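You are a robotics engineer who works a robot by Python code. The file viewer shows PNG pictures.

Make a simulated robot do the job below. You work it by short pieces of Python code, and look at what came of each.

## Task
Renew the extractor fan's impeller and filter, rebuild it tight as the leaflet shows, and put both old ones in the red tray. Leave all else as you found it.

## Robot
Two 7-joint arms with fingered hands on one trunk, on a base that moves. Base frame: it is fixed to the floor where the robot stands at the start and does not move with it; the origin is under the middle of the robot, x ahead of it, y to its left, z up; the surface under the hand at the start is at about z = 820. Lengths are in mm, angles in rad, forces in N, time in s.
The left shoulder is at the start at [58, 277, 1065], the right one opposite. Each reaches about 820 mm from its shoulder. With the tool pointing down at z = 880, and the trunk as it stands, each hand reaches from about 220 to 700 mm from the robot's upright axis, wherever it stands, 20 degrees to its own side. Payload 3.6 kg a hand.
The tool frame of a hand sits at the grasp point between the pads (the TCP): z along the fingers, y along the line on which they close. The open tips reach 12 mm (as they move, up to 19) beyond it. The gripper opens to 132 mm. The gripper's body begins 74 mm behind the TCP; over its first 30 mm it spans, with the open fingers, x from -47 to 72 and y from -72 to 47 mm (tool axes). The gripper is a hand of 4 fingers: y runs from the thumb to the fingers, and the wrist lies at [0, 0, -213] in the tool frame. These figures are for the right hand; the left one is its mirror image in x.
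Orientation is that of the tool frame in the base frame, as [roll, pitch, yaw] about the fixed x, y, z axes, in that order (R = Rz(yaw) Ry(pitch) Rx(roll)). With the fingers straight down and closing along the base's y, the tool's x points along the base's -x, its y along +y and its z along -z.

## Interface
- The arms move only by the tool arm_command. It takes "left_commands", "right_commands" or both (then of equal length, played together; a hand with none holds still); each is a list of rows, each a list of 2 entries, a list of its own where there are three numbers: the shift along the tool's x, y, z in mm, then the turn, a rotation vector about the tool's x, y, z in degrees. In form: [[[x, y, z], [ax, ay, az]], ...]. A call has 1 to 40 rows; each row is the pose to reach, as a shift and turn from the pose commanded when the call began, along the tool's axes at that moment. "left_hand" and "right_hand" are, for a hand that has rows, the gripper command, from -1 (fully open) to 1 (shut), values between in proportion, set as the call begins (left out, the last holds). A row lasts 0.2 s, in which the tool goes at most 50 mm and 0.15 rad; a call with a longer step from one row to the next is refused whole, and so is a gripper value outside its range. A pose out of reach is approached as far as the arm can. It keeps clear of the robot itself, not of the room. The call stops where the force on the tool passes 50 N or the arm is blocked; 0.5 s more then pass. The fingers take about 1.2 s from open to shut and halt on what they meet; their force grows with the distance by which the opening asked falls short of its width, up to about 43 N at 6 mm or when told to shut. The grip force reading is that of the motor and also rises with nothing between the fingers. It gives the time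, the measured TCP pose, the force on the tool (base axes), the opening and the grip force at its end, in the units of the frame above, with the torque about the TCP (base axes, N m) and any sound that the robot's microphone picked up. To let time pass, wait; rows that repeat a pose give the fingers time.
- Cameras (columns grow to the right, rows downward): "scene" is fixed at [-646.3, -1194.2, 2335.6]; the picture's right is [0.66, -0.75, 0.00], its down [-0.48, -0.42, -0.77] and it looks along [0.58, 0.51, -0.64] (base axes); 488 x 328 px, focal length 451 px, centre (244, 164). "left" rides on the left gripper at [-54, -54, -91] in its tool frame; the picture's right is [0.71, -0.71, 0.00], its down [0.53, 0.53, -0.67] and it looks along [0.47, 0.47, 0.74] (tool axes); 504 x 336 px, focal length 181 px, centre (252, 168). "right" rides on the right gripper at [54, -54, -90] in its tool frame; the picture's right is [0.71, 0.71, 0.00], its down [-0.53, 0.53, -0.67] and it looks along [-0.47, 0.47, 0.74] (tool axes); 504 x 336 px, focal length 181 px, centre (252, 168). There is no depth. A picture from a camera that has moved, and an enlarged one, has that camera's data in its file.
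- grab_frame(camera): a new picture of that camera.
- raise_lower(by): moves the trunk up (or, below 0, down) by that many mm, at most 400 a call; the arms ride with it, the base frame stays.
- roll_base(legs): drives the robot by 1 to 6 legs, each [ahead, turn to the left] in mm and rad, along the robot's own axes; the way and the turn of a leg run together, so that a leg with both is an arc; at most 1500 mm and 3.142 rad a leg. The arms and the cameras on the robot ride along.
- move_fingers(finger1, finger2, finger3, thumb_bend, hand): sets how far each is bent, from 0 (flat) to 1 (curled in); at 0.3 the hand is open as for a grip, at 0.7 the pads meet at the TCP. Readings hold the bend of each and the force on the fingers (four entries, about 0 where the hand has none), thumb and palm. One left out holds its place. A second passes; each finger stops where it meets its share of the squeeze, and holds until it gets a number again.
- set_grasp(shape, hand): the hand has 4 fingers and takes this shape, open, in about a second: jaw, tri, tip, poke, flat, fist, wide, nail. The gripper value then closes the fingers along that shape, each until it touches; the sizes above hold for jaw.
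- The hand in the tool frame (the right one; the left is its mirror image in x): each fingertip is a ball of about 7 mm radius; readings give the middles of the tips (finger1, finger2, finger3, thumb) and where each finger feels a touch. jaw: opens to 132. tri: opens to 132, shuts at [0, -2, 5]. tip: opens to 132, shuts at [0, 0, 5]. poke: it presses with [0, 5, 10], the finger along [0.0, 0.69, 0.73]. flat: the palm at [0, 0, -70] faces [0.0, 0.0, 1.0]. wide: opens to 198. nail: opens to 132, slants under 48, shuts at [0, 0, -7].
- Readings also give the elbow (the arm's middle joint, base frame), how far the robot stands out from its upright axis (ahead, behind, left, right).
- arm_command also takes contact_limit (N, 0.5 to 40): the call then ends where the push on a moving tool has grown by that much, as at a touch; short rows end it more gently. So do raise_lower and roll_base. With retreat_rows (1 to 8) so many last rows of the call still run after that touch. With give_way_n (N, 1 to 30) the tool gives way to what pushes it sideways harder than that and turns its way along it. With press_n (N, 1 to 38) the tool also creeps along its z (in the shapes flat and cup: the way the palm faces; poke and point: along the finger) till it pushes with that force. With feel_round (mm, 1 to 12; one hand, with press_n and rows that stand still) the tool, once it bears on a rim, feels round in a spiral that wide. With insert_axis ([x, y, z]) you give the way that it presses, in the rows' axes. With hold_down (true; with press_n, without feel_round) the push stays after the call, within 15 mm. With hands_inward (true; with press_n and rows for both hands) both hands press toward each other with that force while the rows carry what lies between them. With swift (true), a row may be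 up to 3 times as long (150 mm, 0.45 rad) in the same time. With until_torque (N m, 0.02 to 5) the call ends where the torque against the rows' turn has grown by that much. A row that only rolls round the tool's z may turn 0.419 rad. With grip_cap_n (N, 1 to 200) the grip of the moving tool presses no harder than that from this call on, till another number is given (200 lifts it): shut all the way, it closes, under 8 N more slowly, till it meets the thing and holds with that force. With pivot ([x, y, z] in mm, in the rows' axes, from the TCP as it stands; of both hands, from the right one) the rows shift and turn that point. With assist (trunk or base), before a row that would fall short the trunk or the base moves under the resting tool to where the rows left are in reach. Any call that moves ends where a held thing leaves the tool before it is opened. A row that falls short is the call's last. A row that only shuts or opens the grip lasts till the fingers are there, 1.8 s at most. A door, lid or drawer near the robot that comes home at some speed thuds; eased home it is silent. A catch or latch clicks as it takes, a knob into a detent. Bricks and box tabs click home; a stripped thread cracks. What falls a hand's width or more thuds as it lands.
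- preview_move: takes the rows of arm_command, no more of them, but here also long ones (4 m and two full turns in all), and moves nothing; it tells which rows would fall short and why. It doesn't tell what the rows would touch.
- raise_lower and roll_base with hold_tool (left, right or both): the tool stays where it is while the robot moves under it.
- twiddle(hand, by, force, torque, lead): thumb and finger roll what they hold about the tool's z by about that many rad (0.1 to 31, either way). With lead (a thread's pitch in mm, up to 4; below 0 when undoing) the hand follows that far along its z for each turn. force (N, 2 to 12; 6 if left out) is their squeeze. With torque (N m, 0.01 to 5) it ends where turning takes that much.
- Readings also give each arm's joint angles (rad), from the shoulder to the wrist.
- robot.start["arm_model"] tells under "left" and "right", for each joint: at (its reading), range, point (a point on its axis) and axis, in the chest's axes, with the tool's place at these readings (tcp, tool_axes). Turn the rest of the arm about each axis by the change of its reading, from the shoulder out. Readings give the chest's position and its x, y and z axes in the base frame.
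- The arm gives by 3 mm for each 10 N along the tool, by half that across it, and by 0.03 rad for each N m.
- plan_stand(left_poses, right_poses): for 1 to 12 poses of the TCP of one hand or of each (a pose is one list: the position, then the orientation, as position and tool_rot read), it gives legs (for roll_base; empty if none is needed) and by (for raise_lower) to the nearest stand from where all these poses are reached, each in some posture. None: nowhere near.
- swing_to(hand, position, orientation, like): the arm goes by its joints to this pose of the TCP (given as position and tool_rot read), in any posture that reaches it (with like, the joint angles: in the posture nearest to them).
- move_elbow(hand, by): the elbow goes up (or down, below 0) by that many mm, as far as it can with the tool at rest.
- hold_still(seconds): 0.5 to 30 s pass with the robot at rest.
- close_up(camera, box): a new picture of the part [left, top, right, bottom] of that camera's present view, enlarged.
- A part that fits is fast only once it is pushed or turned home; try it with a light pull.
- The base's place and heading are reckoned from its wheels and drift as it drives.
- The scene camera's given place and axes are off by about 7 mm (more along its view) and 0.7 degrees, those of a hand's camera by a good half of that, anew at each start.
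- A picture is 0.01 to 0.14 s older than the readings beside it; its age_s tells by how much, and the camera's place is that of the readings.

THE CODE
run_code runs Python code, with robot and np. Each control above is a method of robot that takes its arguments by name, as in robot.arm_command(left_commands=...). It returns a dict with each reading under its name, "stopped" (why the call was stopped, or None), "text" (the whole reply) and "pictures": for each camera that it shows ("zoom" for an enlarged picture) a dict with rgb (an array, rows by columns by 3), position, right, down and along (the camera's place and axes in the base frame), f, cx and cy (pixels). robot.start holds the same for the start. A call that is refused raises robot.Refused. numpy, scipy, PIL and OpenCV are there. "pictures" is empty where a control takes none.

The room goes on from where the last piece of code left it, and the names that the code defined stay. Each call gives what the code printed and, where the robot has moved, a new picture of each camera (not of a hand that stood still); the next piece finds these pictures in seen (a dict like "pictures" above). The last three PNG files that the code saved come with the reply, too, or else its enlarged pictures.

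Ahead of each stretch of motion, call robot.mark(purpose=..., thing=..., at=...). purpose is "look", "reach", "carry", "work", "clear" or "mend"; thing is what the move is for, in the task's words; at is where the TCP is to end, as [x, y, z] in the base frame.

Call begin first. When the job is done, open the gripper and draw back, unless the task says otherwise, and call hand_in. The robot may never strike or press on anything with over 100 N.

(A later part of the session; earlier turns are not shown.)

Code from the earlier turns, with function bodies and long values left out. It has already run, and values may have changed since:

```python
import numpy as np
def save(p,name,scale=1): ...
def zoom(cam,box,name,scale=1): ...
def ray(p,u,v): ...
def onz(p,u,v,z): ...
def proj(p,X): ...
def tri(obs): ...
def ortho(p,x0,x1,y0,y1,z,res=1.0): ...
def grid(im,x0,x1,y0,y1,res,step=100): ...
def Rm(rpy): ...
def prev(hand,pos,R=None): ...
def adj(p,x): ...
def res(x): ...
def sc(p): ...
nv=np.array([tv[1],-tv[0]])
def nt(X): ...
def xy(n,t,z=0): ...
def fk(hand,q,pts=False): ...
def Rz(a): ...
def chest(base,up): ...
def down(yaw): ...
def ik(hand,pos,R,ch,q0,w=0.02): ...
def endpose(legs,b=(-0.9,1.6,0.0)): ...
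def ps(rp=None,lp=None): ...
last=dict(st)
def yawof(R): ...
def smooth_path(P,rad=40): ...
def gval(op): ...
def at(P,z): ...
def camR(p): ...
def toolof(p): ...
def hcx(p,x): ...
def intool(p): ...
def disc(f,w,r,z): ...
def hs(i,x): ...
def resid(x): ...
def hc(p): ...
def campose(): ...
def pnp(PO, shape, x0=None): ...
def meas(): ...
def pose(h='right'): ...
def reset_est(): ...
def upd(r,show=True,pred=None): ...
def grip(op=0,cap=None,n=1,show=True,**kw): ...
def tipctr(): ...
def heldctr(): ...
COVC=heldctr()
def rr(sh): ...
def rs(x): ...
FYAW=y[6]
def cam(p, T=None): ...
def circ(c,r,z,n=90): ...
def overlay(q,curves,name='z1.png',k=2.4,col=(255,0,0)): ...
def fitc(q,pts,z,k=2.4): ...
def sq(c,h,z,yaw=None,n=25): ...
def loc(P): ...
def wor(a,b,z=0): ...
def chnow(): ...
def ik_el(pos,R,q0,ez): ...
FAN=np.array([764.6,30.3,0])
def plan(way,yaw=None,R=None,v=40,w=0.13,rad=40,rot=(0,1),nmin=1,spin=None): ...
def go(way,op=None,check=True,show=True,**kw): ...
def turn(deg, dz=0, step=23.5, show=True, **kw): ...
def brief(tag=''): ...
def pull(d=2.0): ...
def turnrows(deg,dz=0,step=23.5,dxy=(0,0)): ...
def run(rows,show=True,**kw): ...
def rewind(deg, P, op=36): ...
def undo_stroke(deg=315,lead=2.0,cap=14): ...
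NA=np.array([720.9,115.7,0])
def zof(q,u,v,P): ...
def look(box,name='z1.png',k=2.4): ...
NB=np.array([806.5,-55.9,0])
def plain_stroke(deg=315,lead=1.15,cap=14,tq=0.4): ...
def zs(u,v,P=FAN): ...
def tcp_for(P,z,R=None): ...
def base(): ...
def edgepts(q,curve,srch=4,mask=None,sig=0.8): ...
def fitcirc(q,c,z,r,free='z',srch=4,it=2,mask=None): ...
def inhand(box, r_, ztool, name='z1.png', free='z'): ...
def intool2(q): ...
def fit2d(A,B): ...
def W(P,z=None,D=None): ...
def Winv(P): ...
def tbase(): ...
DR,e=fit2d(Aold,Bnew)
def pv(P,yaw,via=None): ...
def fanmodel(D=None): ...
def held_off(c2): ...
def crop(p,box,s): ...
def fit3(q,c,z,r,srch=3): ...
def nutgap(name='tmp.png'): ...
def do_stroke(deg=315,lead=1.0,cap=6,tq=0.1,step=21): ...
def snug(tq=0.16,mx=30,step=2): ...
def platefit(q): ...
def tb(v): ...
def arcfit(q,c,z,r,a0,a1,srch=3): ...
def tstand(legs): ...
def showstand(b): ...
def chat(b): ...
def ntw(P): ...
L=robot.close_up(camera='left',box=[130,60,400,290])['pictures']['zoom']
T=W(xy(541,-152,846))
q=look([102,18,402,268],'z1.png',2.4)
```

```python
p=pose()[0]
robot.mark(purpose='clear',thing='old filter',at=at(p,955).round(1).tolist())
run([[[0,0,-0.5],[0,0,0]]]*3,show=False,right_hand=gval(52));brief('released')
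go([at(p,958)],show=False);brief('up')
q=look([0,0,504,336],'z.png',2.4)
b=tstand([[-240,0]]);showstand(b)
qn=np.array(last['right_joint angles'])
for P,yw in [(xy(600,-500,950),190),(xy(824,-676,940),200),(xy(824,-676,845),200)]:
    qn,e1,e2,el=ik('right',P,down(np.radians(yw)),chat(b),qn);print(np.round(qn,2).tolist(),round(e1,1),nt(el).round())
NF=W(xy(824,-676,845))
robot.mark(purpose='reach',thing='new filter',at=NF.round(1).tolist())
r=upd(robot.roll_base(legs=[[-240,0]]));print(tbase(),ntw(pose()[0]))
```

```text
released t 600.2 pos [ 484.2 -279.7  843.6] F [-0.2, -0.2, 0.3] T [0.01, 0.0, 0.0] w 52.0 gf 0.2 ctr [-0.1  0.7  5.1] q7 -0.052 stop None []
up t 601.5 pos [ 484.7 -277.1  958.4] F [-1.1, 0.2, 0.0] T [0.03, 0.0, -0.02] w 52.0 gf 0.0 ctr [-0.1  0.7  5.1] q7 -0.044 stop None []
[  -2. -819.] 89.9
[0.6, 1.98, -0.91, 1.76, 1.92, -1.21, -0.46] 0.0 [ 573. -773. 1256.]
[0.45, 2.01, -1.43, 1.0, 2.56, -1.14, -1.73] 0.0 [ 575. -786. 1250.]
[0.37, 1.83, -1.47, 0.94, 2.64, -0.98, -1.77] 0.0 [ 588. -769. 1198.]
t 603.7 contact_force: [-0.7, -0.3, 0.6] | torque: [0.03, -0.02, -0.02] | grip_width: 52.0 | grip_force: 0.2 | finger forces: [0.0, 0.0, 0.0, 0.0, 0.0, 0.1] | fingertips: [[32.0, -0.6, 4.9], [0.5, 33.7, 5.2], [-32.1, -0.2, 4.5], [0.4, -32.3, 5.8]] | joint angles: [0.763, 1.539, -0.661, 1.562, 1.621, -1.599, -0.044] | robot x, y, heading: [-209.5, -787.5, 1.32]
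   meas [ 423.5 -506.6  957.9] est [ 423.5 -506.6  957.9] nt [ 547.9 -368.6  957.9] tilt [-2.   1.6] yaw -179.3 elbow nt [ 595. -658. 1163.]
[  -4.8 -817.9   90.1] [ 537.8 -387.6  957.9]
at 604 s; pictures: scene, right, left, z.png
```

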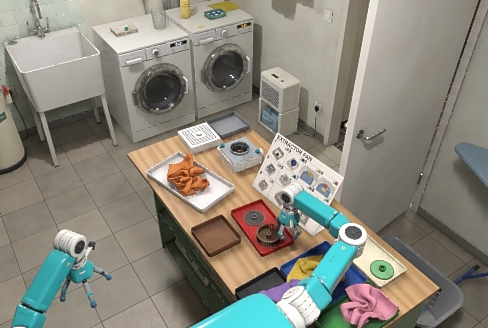

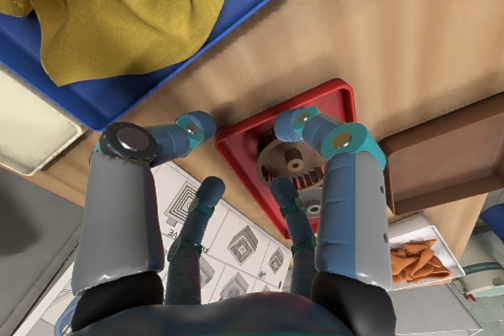

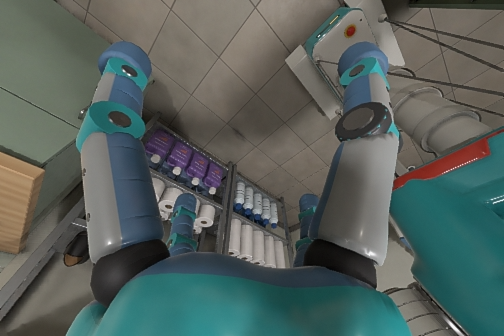

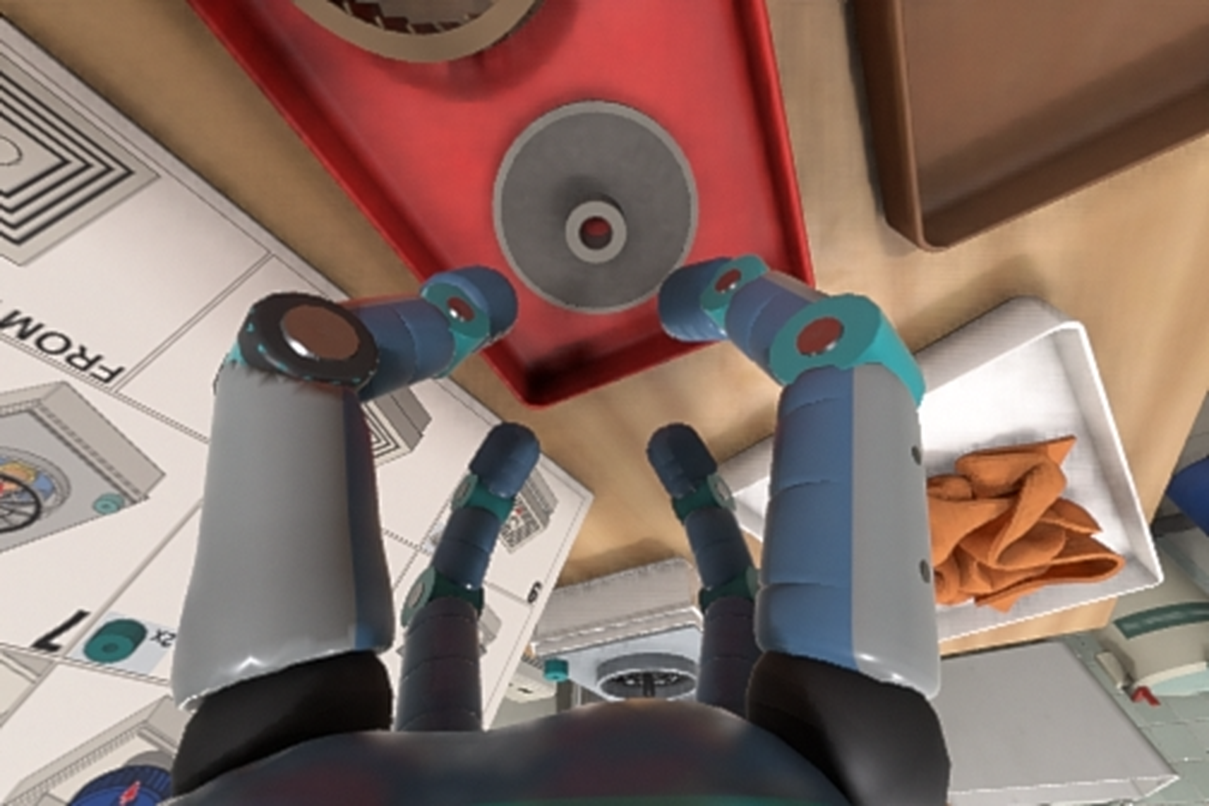

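```python
qa=cam(seen['right'])
for nm,(u,v),z_ in [('r4',(345,78),843),('r3',(215,135),843),('imp',(295,163),857)]: print(nm,ntw(onz(qa,u,v,z_)))
NF=W(xy(820,-673,845))
go([W(xy(625,-515,955)),at(NF,945),at(NF,882)],show=False,rad=60);brief()
q=look([122,28,382,248],'z1.png',2.4)
overlay(q,[circ(NF,48.3,831),circ(NF,14,844)],'z1.png',2.4)
```

```text
r4 [ 440.9 -352.8  843. ]
r3 [ 599.5 -366.1  843. ]
imp [ 525.5 -282.2  857. ]
 t 607.0 pos [ 624.9 -853.2  882.7] F [0.3, 0.1, 0.0] T [0.01, -0.01, -0.02] w 52.0 gf 0.1 ctr [-0.1  0.7  5.1] q7 -1.398 stop None []
at 607 s; pictures: scene, right, z1.png
```

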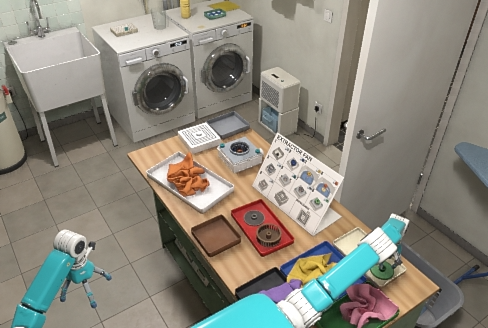

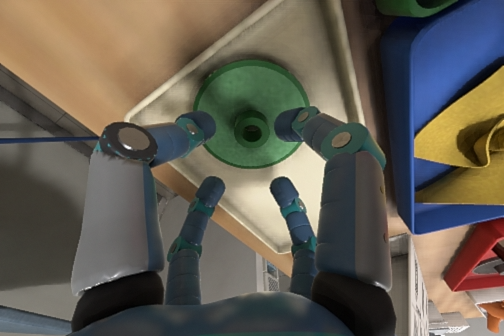

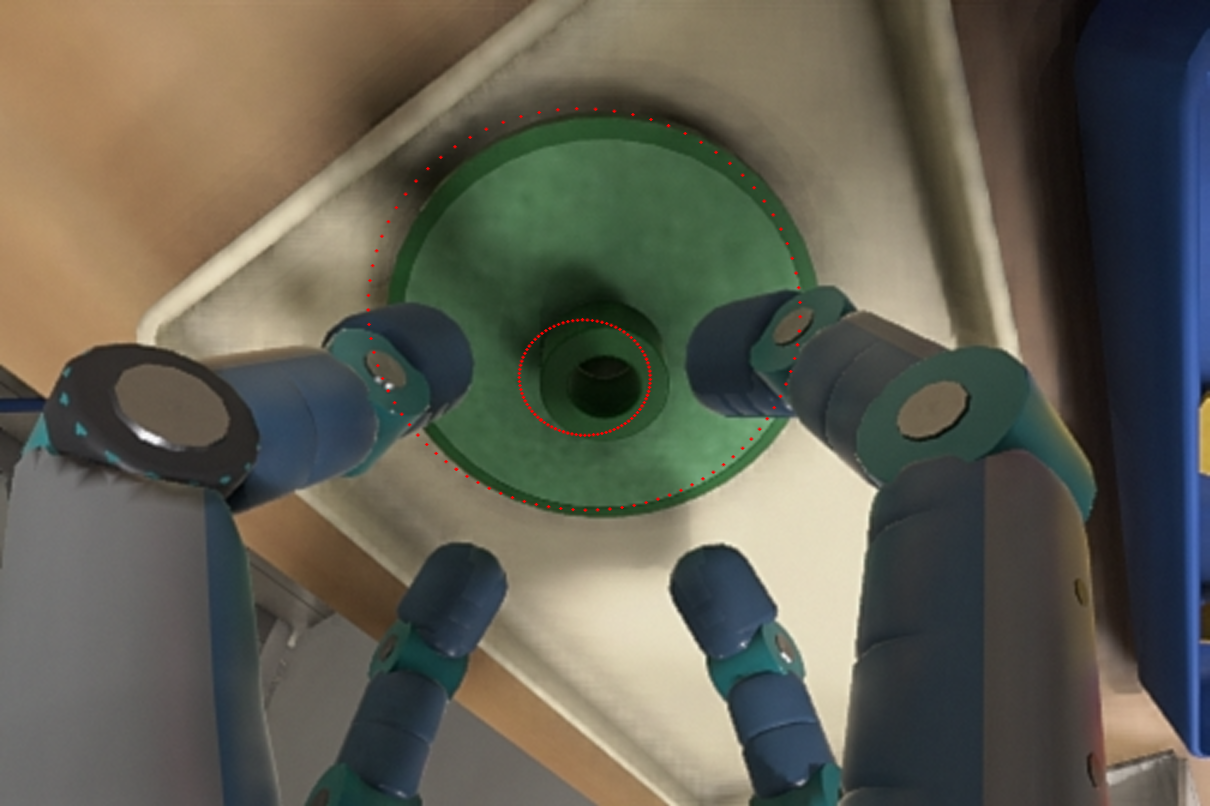

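```python
o1=onz(q,604/2.4,386/2.4,844);print(o1)
f1=fitcirc(q,o1,844,14.05,'r',3);f2=fitcirc(q,o1,831,48.2,'r',4);f3=fitcirc(q,o1,831,48.2,'z',4);print(f1,f2,f3)
NF2=f1[0]
if np.linalg.norm(NF2-o1[:2])<1.5:
    robot.mark(purpose='reach',thing='new filter',at=at(NF2,844).round(1).tolist())
    go([tcp_for(NF2,868),tcp_for(NF2,844.2)],v=15,rad=10,show=False,contact_limit=5);brief('down')
    grip(0,cap=15,n=3,show=False);brief('grip')
    for k in ['right_finger forces','right_touch']: print(k,last[k])
    q=look([162,58,342,228],'z1.png',2.4)
```

```text
[ 623.2 -849.8  844. ]
(array([ 623.5, -849.1]), 844, np.float64(13.97), 116, 0.14) (array([ 623.7, -849. ]), 831, np.float64(49.01), 100, 0.09) (array([ 622.9, -849.9]), np.float64(833.26), 48.2, 100, 0.1)
down t 609.6 pos [ 624.4 -851.   843.8] F [-0.7, 0.5, 1.8] T [-0.04, 0.01, 0.0] w 52.0 gf 0.0 ctr [0.6 1.1 4.8] q7 -1.4 stop None []
grip t 610.7 pos [ 624.6 -851.2  843.8] F [0.0, -1.1, 3.1] T [0.0, -0.08, 0.0] w 28.4 gf 0.0 ctr [-0.7  1.8  4.9] q7 -1.401 stop None []
right_finger forces [0.5, 0.0, 1.8, 0.1, 1.3, 0.1]
right_touch [[19.7, -0.8, 13.0], None, [-21.6, -1.1, 9.9], [-1.0, -17.8, 10.2]]
at 611 s; pictures: scene, right, z1.png
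```

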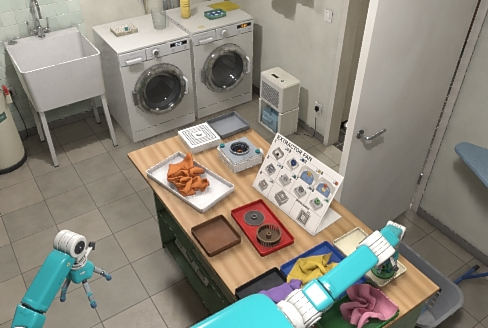

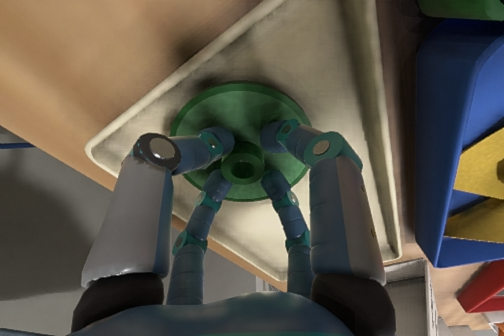

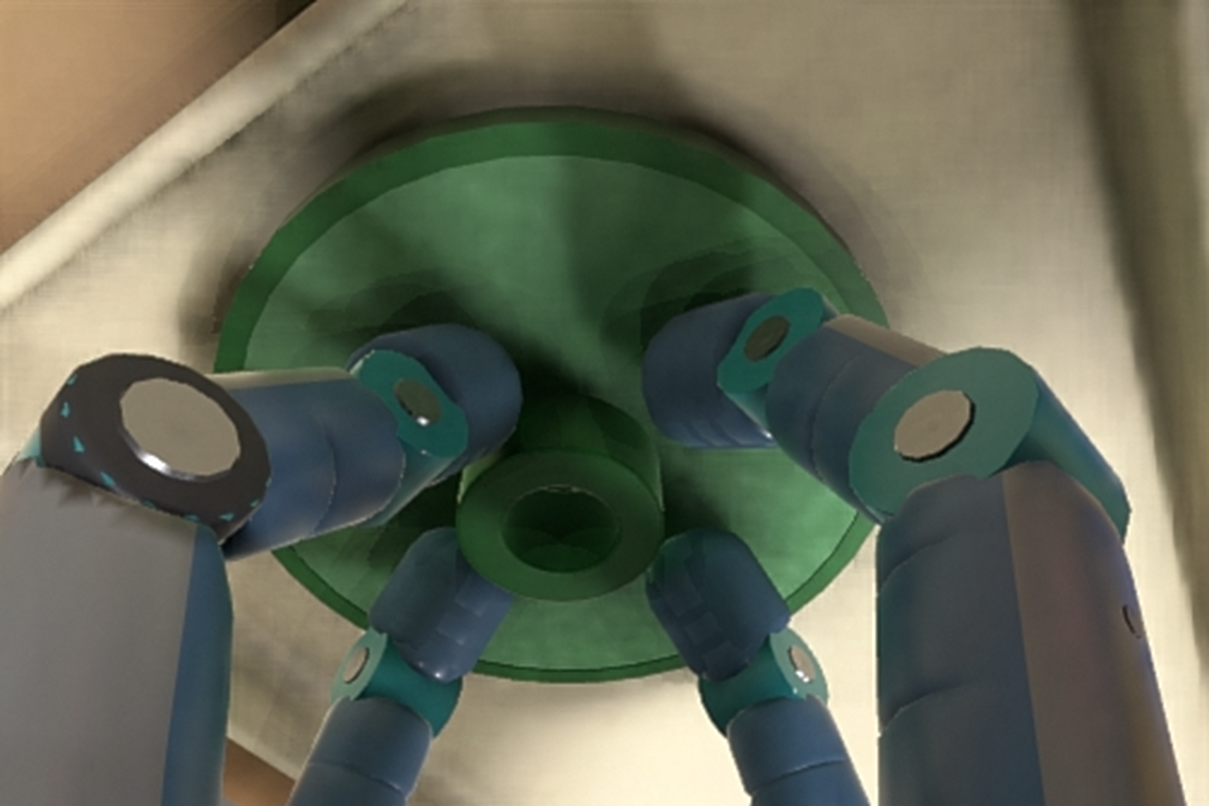

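```python
print(last['text'][-300:])
run([[[0,0,-2.5],[0,0,0]]]*4,show=False,right_hand=1,grip_cap_n=15);brief('grip')
for k in ['right_finger forces','right_touch']: print(k,last[k])
q=look([162,58,342,228],'z1.png',2.4)
qt=intool2(q)
print(fitcirc(qt,[0,0],0,14,'z',8,it=3))
```

```text
f: [4.363, -1.571]
trunk travel left (down, up): [-419.0, 257.0]
robot x, y, heading: [-209.4, -787.1, 1.32]
stands out: [562.0, 256.0, 514.0, 880.0]
chest position: [-206.7, -778.3, 1141.6]
chest axes: [[0.2484, 0.9682, -0.0314], [-0.9686, 0.2485, -0.0001], [0.0077, 0.0305, 0.9995]]
stops so far: 1
grip t 612.0 pos [ 623.7 -850.5  844.1] F [-0.6, -0.3, 0.7] T [0.0, -0.02, 0.04] w 24.2 gf 10.8 ctr [-7.9  2.2  4. ] q7 -1.4 stop None []
right_finger forces [12.0, 10.8, 13.4, 0.1, 8.8, 0.0]
right_touch [[5.7, 1.3, 4.2], [-1.9, 12.5, 4.0], [-21.3, -0.8, 5.2], [-1.9, -11.4, 2.8]]
(array([-2.2,  2.1]), np.float64(1.42), 14, 59, 0.42)
at 612 s; pictures: scene, right, z1.png
```

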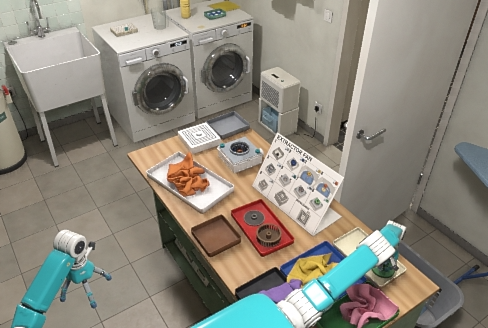

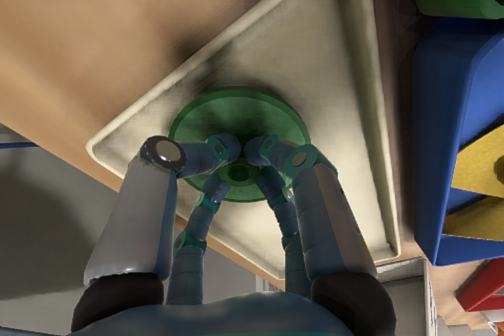

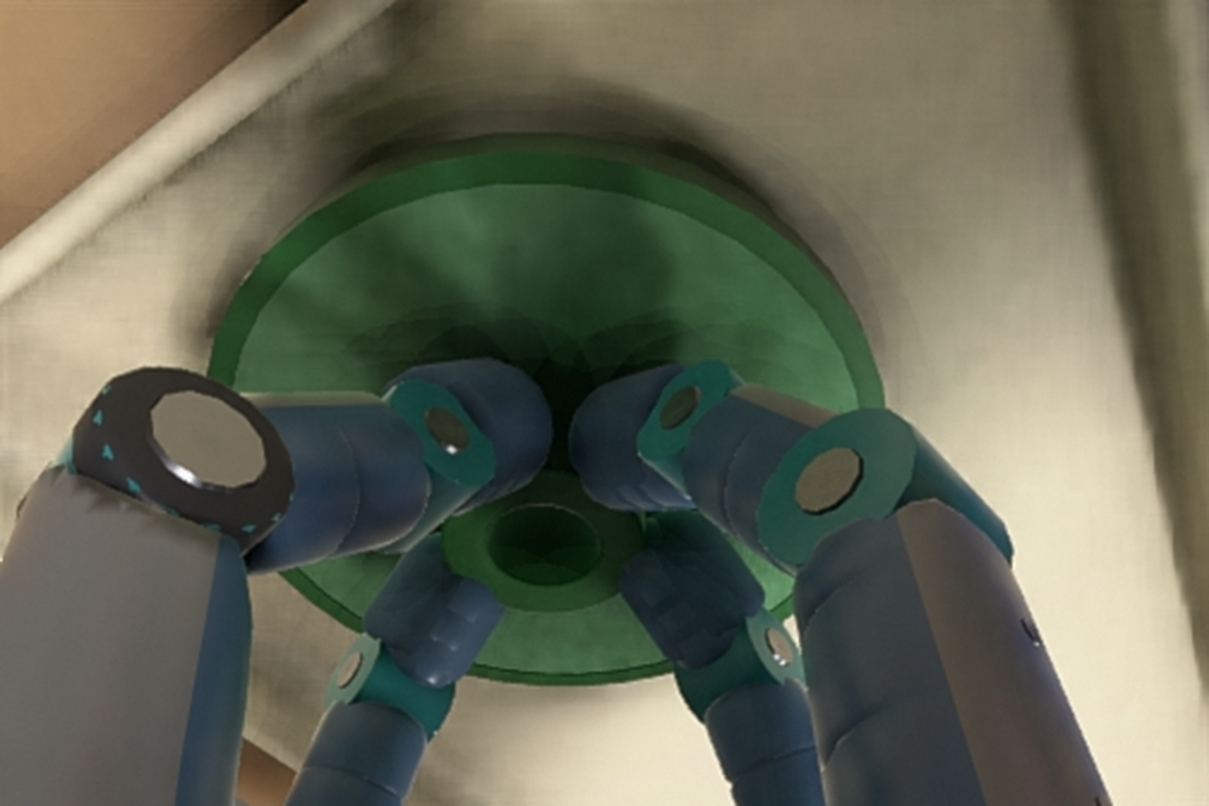

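```python
f1=fitcirc(q,onz(q,546/2.4,545/2.4,845.5),845.5,7.8,'r',3);print(f1,onz(q,546/2.4,545/2.4,845.5),heldctr(),q['T'][0])
g3=fit3(q,f1[0],832,48.6,srch=6);print(g3)
p,R=pose();H=p+R@np.array([-7.6,0.8,0]);print(H)
robot.mark(purpose='mend',thing='new filter',at=at(H,845.5).round(1).tolist())
d=R.T@(at(H,p[2]+1.0)-p)
run([[[0,0,-0.5],[0,0,0]],[(d*0.5).tolist(),[0,0,0]],[d.tolist(),[0,0,0]]],show=False,right_hand=gval(46));brief('open')
q=look([162,58,342,228],'z1.png',2.4)
qt=intool2(q)
print(fitcirc(qt,[0,0],0,14,'z',8,it=3),fit3(qt,[0,0],-13,48.6,srch=8))
```

```text
(array([ 633.1, -847.7]), 845.5, np.float64(7.63), 113, 0.13) [ 632.3 -848.   845.5] [ 631.6 -848.   842. ] [ 623.2 -850.6  846.2]
(array([ 631.4, -848.7,  834.9]), array([0., 2.]), np.float64(0.06))
[ 631.4 -849.4  845.9]
open t 613.7 pos [ 631.5 -849.9  847.1] F [-0.2, 0.1, 0.9] T [-0.01, -0.02, 0.0] w 46.8 gf 0.1 ctr [-0.3  0.   4.8] q7 -1.408 stop None []
(array([-1.8, -0.4]), np.float64(-2.75), 14, 115, 0.09) (array([ -1.1,  -0.1, -14.1]), array([0.1, 0.4]), np.float64(0.1))
at 614 s; pictures: scene, right, z1.png
```

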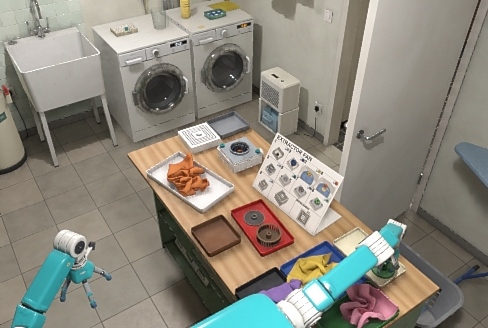

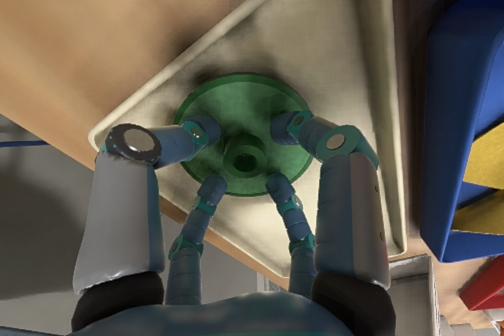

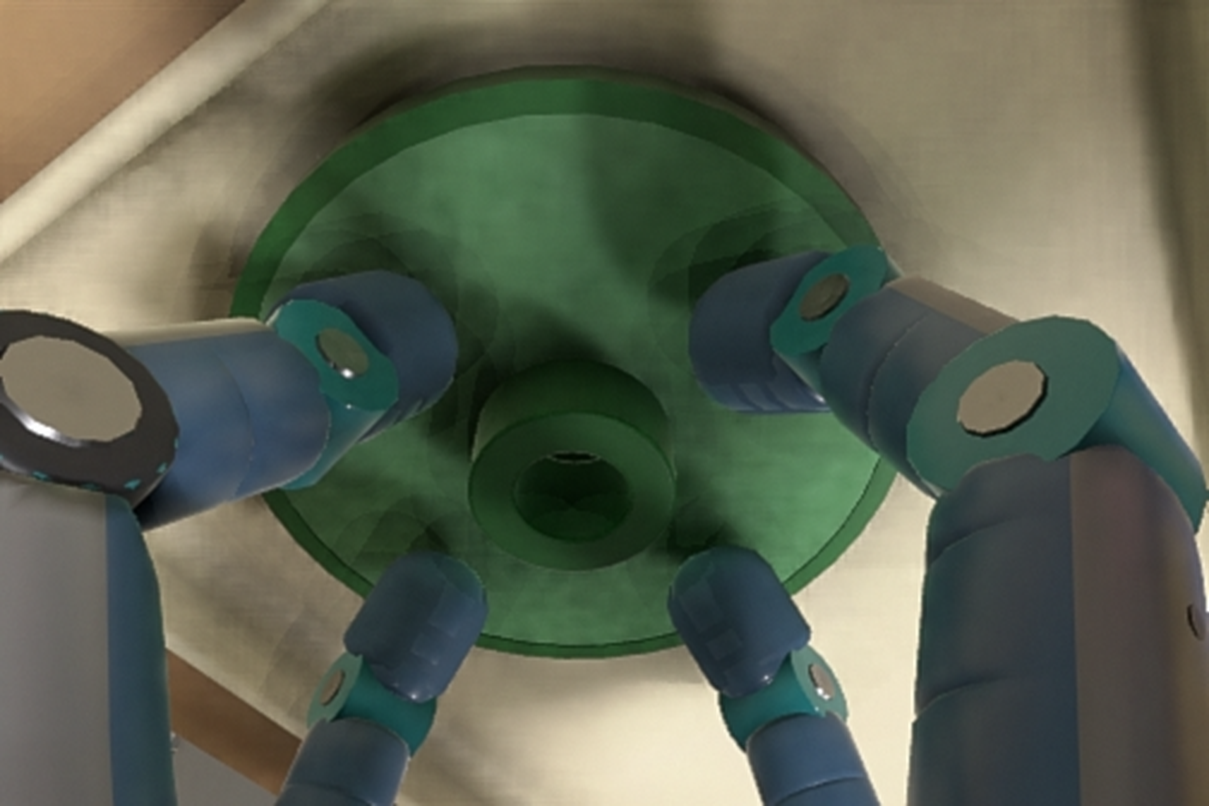

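```python
run([[[-0.8,0,0.8],[0,0,0]]]*4,show=False,right_hand=1,grip_cap_n=15);brief('grip')
for k in ['right_finger forces','right_touch']: print(k,last[k])
q=look([162,58,342,228],'z1.png',2.4)
qt=intool2(q)
print(fit3(qt,[0,0],-13,48.6,srch=8))
```

```text
grip t 615.0 pos [ 631.7 -850.1  846.2] F [0.8, -0.6, 0.0] T [-0.01, -0.01, 0.03] w 21.7 gf 9.0 ctr [-1.5  0.6  5.7] q7 -1.412 stop None []
right_finger forces [1.5, 1.2, 1.2, 0.0, 1.5, 0.1]
right_touch [[11.6, 0.8, 5.6], [-1.8, 14.1, 5.6], [-15.6, -1.3, 6.4], [1.3, -12.9, 5.4]]
(array([ -2.1,  -1.2, -13.6]), array([-0.1,  0.5]), np.float64(0.07))
at 615 s; pictures: scene, right, z1.png
```

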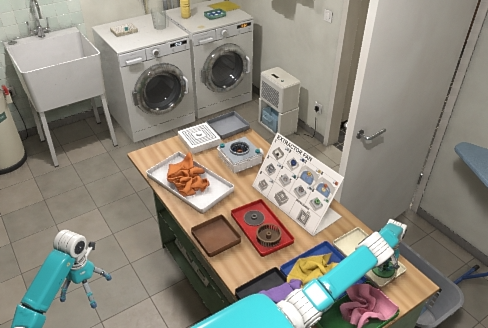

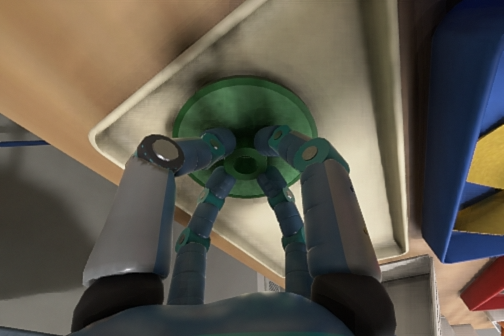

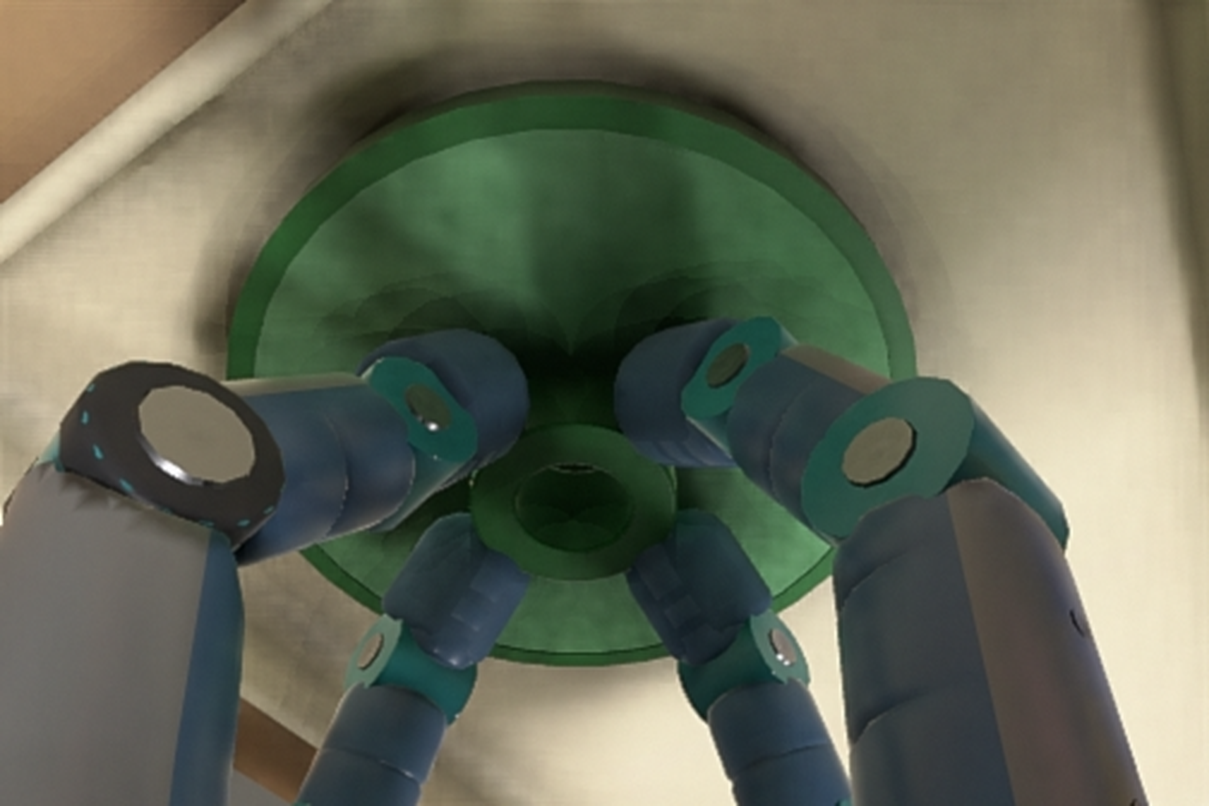

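```python
robot.mark(purpose='carry',thing='new filter',at=W(at(FAN,914)).round(1).tolist())
grip(0,n=2,show=False);brief('firm')
if last['right_grip_force']>10:
    p=pose()[0]
    go([at(p,960),W(xy(630,-520,990)),W(xy(545,-400,995))],show=False,rad=60);brief()
    q=look([162,58,342,228],'z1.png',2.4)
    qt=intool2(q);print(fit3(qt,[-2,-1],-13.5,48.6,srch=6))
print(tbase(),nt(at(FAN,0)),nt(COVC))
for fw in (830,860,890):
    b=tstand([[fw,0]]);showstand(b)
    qn=np.array(last['right_joint angles'])
    for nm,P,yw in [('fan',at(FAN,995),170),('fan',at(FAN,913),170),('cov',at(COVC,950),170),('cov',at(COVC,877),170),('cov',at(COVC,1000),170),('fan',at(FAN,1000),170),('fan',at(FAN,933),170)]:
        qn,e1,e2,el=ik('right',P,down(np.radians(yw)),chat(b),qn);print('  ',nm,np.round(qn,2).tolist(),round(e1,1),nt(el).round())
```

```text
firm t 615.5 pos [ 631.8 -850.   845.8] F [0.2, -0.6, 0.4] T [0.0, -0.01, -0.01] w 24.3 gf 14.7 ctr [-2.   0.5  3.8] q7 -1.412 stop None []
 t 619.5 pos [ 426.7 -519.9  995.1] F [1.0, 0.9, 0.1] T [0.0, 0.0, -0.01] w 23.7 gf 15.5 ctr [-1.9  0.5  4. ] q7 -0.058 stop None []
(array([ -2.1,  -0.3, -13.2]), array([-1.8,  2.2]), np.float64(0.15))
[  -4.8 -817.5   90.1] [725.9 242.1   0. ] [625.9 505.3 872. ]
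[-6. 12.] 90.1
   fan [0.68, 2.15, -1.23, 1.42, 2.2, -1.23, -0.7] 0.0 [ 553.   25. 1289.]
   fan [0.61, 2.05, -1.33, 1.44, 2.21, -1.02, -0.7] 0.0 [ 566.   44. 1263.]
   cov [1.3, 1.35, -1.41, 0.85, 1.82, -1.47, -0.35] 0.0 [ 530.  233. 1186.]
   cov [1.17, 1.28, -1.42, 0.81, 1.84, -1.33, -0.37] 0.0 [ 527.  241. 1151.]
   cov [1.4, 1.37, -1.4, 0.82, 1.8, -1.57, -0.36] 0.0 [ 527.  234. 1205.]
   fan [1.33, 2.14, -1.66, 1.42, 1.98, -1.37, -0.62] 0.0 [ 563.    7. 1259.]
   fan [1.26, 2.08, -1.81, 1.44, 2.04, -1.15, -0.64] 0.0 [ 568.   24. 1252.]
[-7. 42.] 90.1
   fan [0.77, 2.22, -1.36, 1.48, 2.21, -1.19, -0.74] 0.0 [ 545.   35. 1298.]
   fan [0.71, 2.11, -1.49, 1.5, 2.23, -0.97, -0.75] 0.0 [ 560.   57. 1274.]
   cov [1.3, 1.49, -1.47, 1.06, 1.86, -1.41, -0.29] 0.0 [ 548.  229. 1201.]
   cov [1.17, 1.42, -1.49, 1.03, 1.88, -1.26, -0.3] 0.0 [ 546.  239. 1170.]
   cov [1.4, 1.51, -1.44, 1.04, 1.84, -1.53, -0.29] 0.0 [ 546.  227. 1217.]
   fan [1.36, 2.22, -1.71, 1.48, 1.97, -1.36, -0.65] 0.0 [ 557.   12. 1261.]
   fan [1.31, 2.16, -1.88, 1.5, 2.02, -1.14, -0.66] 0.0 [ 563.   30. 1255.]
[-7. 72.] 90.1
   fan [0.85, 2.29, -1.48, 1.53, 2.21, -1.17, -0.78] 0.0 [ 537.   44. 1303.]
   fan [0.81, 2.17, -1.63, 1.55, 2.24, -0.94, -0.79] 0.0 [ 554.   69. 1281.]
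   cov [1.32, 1.6, -1.53, 1.22, 1.89, -1.36, -0.25] 0.0 [ 559.  228. 1214.]
   cov [1.19, 1.53, -1.56, 1.2, 1.91, -1.19, -0.26] 0.0 [ 558.  241. 1187.]
   cov [1.4, 1.62, -1.49, 1.2, 1.86, -1.49, -0.25] 0.0 [ 558.  224. 1228.]
   fan [1.39, 2.3, -1.74, 1.52, 1.95, -1.36, -0.68] 0.0 [ 549.   18. 1261.]
   fan [1.37, 2.24, -1.94, 1.54, 1.99, -1.14, -0.69] 0.0 [ 557.   34. 1255.]
at 620 s; pictures: scene, right, z1.png
```

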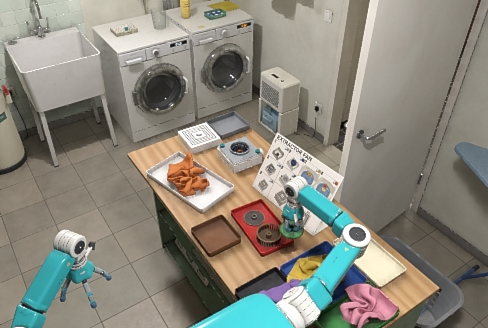

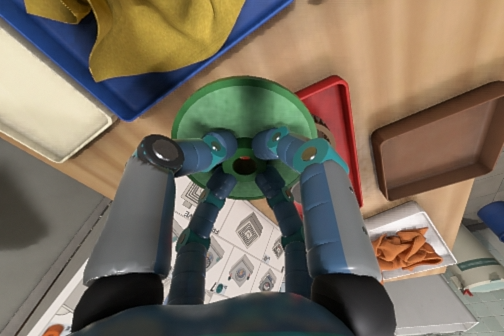

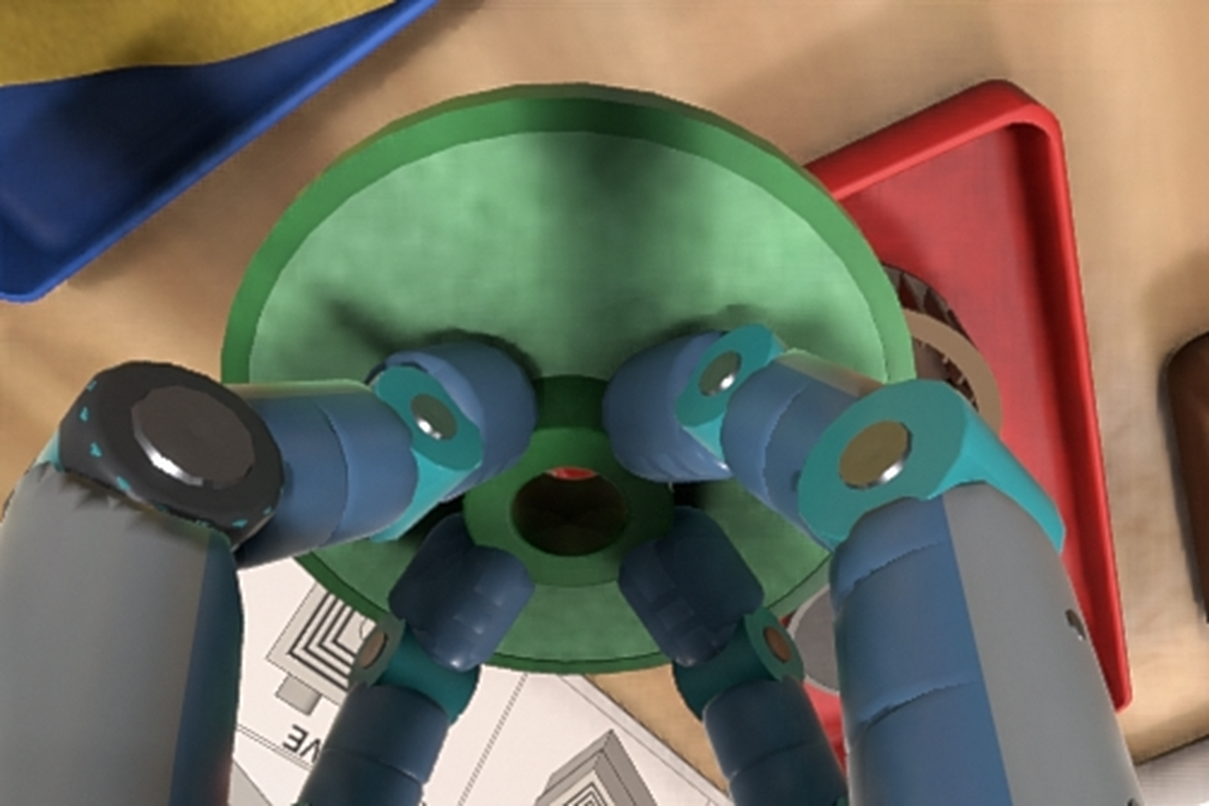

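```python
r=upd(robot.roll_base(legs=[[865,0]]));brief()
print(tbase(),ntw(pose()[0]))
q=look([0,0,504,336],'z1.png',2.4)
overlay(q,[circ(W(FAN,0),53.8,905),circ(W(NA),12,905.5),circ(W(NB),12,905.5),circ(W(COVC),15.5,882)],'z1.png',2.4)
zz=zoom('scene',[170,80,290,180],'z.png',2.5)
```

```text
t 624.7 contact_force: [0.3, 0.0, 0.0] | torque: [0.01, -0.02, 0.0] | grip_width: 24.6 | grip_force: 15.1 | finger forces: [12.9, 12.6, 12.7, 0.0, 13.3, 0.0] | fingertips: [[15.2, 0.4, 4.9], [-0.1, 17.2, 3.3], [-19.0, -0.8, 3.4], [-0.7, -16.2, 4.3]] | touch: [[11.0, -0.5, 5.3], [-0.2, 13.6, 3.5], [-14.4, 0.0, 3.7], [0.1, -12.4, 3.7]] | joint angles: [0.705, 1.564, -0.497, 1.569, 1.63, -1.71, -0.059] | robot x, y, heading: [4.1, 50.6, 1.332]
   meas [639.9 323.6 995. ] est [639.9 323.6 995. ] nt [524.4 489.1 995. ] tilt [-3.   0.5] yaw -178.5 elbow nt [ 569.  204. 1167.]
 t 624.7 pos [639.9 323.6 995. ] F [0.3, 0.0, 0.0] T [0.01, -0.02, 0.0] w 24.6 gf 15.1 ctr [-1.9  0.5  4. ] q7 -0.059 stop None []
[-7.6 46.9 90.8] [539.7 470.3 995. ]
at 625 s; pictures: scene, right, left, z1.png, z.png
```

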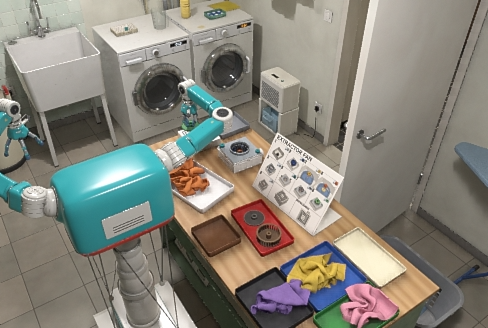

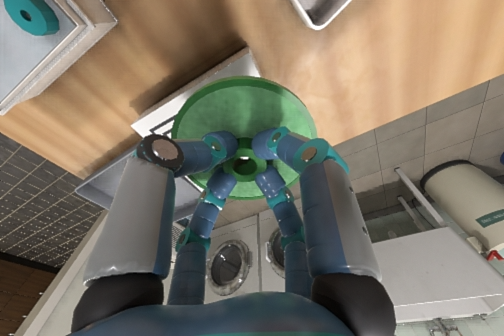

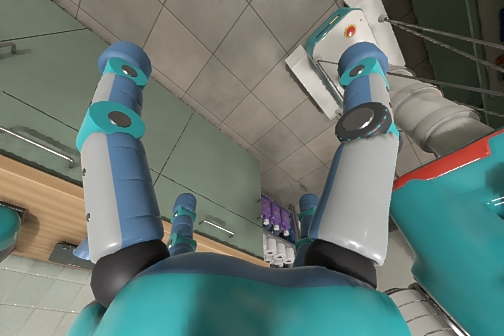

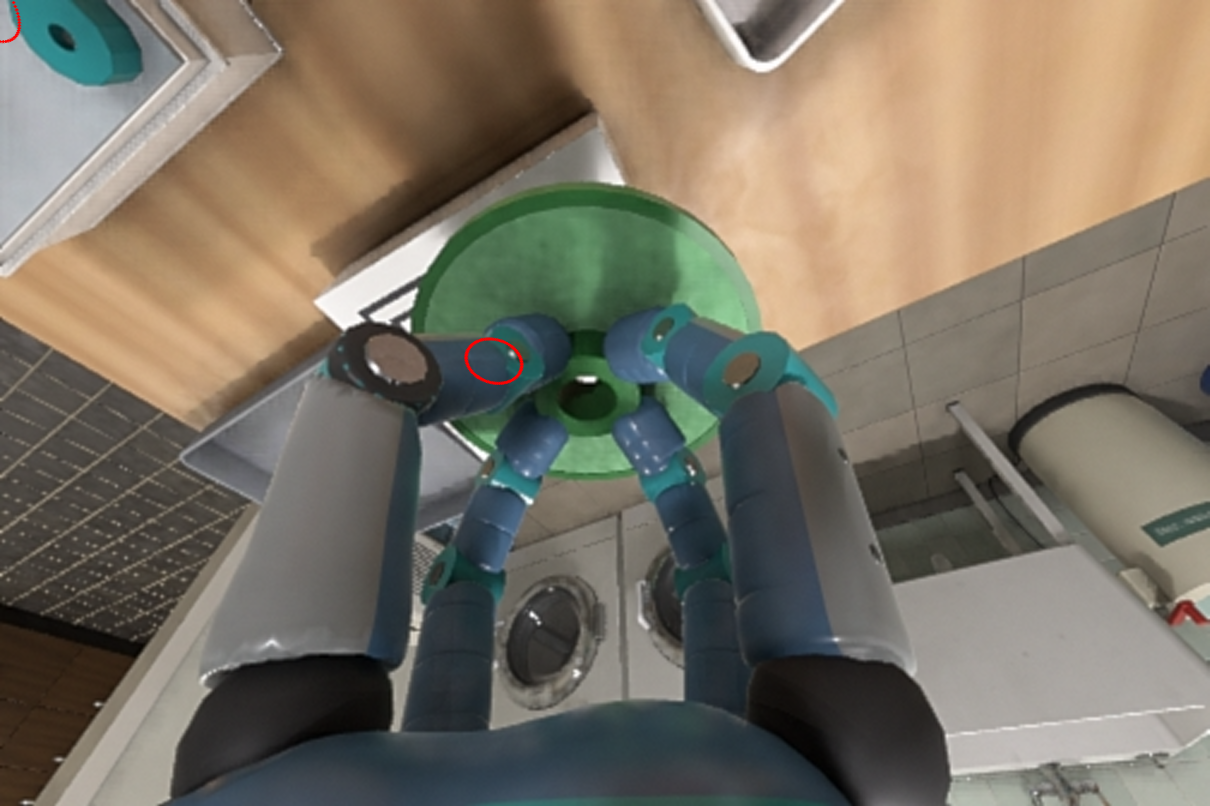

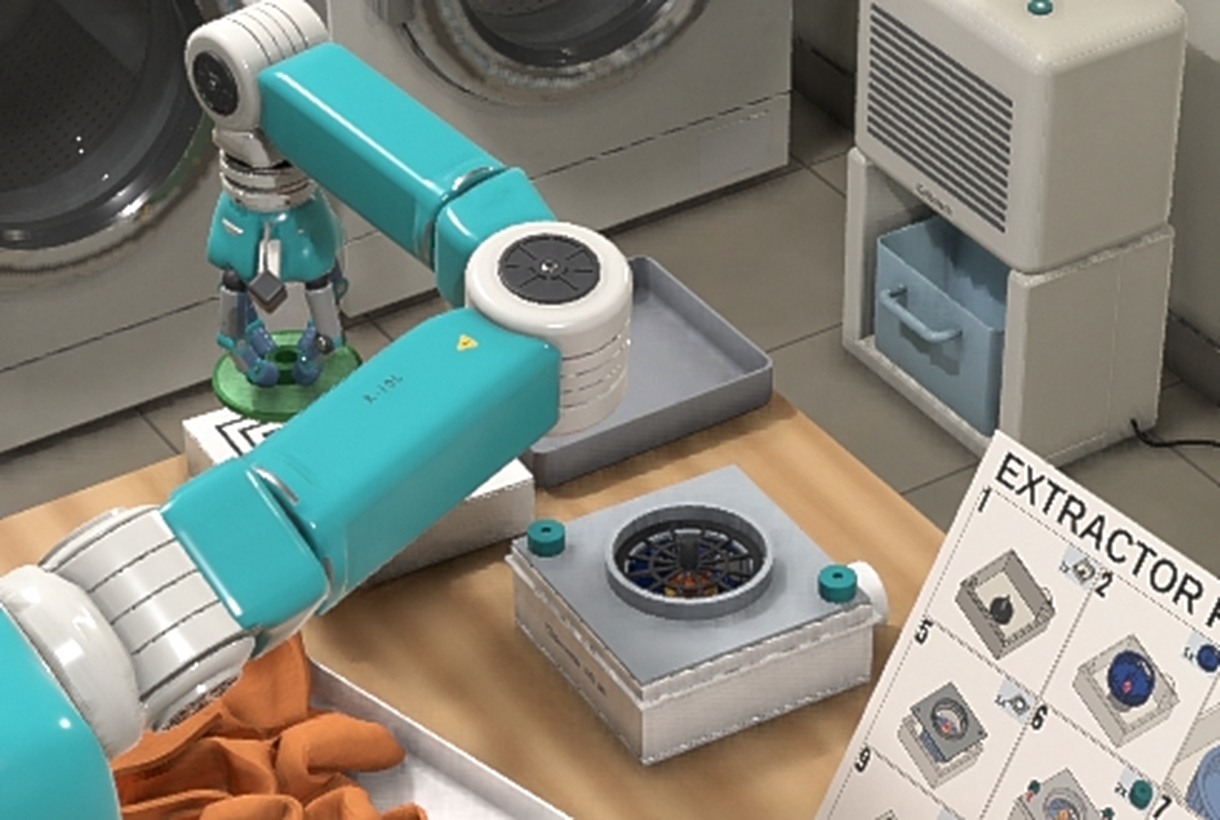

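```python
A_=onz(q,62/2.4,36/2.4,905.5);print(A_,W(NA,905.5),A_-W(NA,905.5))
e0=onz(q,186/2.4,60/2.4,891.5);e1=onz(q,0/2.4,245/2.4,891.5);d=e1-e0;print('plate edge',np.degrees(np.arctan2(d[1],d[0])),'FYAW',FYAW,np.degrees(DR[2]))
e0=onz(q,790/2.4,350/2.4,820.5);e1=onz(q,1209/2.4,180/2.4,820.5);d=e0-e1;print('table end',np.degrees(np.arctan2(d[1],d[0])),np.degrees(np.arctan2(nv[1],nv[0])))
s_=sc(zz);hub=onz(s_,287/2.5,357/2.5,994);print('scene hub',hub,'odo',heldctr(),Winv(heldctr()))
```

```text
[710.  161.4 905.5] [716.9 140.2 905.5] [-6.8 21.2  0. ]
plate edge -15.984247048412419 FYAW -0.3215813164952798 1.6912028818636877
table end -14.291685793240978 -16.175944517264373
scene hub [663.7 283.5 994. ] odo [641.8 324.2 991. ] [651.3 301.8 991. ]
at 625 s; pictures: none, as the robot has not moved
```

```python
th=np.radians(2.4);t_=A_[:2]-(Rz(th)@at(NA,0))[:2];DR=np.array([t_[0],t_[1],th])
FC=np.array([764.0,31.2])
CC=W(at(FC,0))[:2];print(CC)
qt=intool2(look([162,58,342,228],'z1.png',2.4));g=fit3(qt,[-2,-1],-13.5,48.6,srch=6);print(g)
Tg=at(CC,0)-held_off(g[0][:2])
robot.mark(purpose='carry',thing='new filter',at=at(Tg,914).round(1).tolist())
go([at(Tg,985),at(Tg,948)],show=False,rad=40);brief()
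q=look([122,18,382,228],'z1.png',2.4)
overlay(q,[circ(CC,49.4,905),circ(CC,53.8,905),circ(W(NA),12,905.5)],'z1.png',2.4)
zz=zoom('scene',[215,132,269,168],'z.png',2.5)
```

```text
[756.6  78.8]
(array([ -2.5,  -0.9, -13.7]), array([2.2, 0.1]), np.float64(0.14))
 t 628.0 pos [753.9  77.4 948.2] F [-0.8, 0.0, -0.5] T [0.0, -0.01, -0.02] w 24.6 gf 14.5 ctr [-1.2  0.5  4. ] q7 -0.948 stop None []
at 628 s; pictures: scene, right, z1.png, z.png
```

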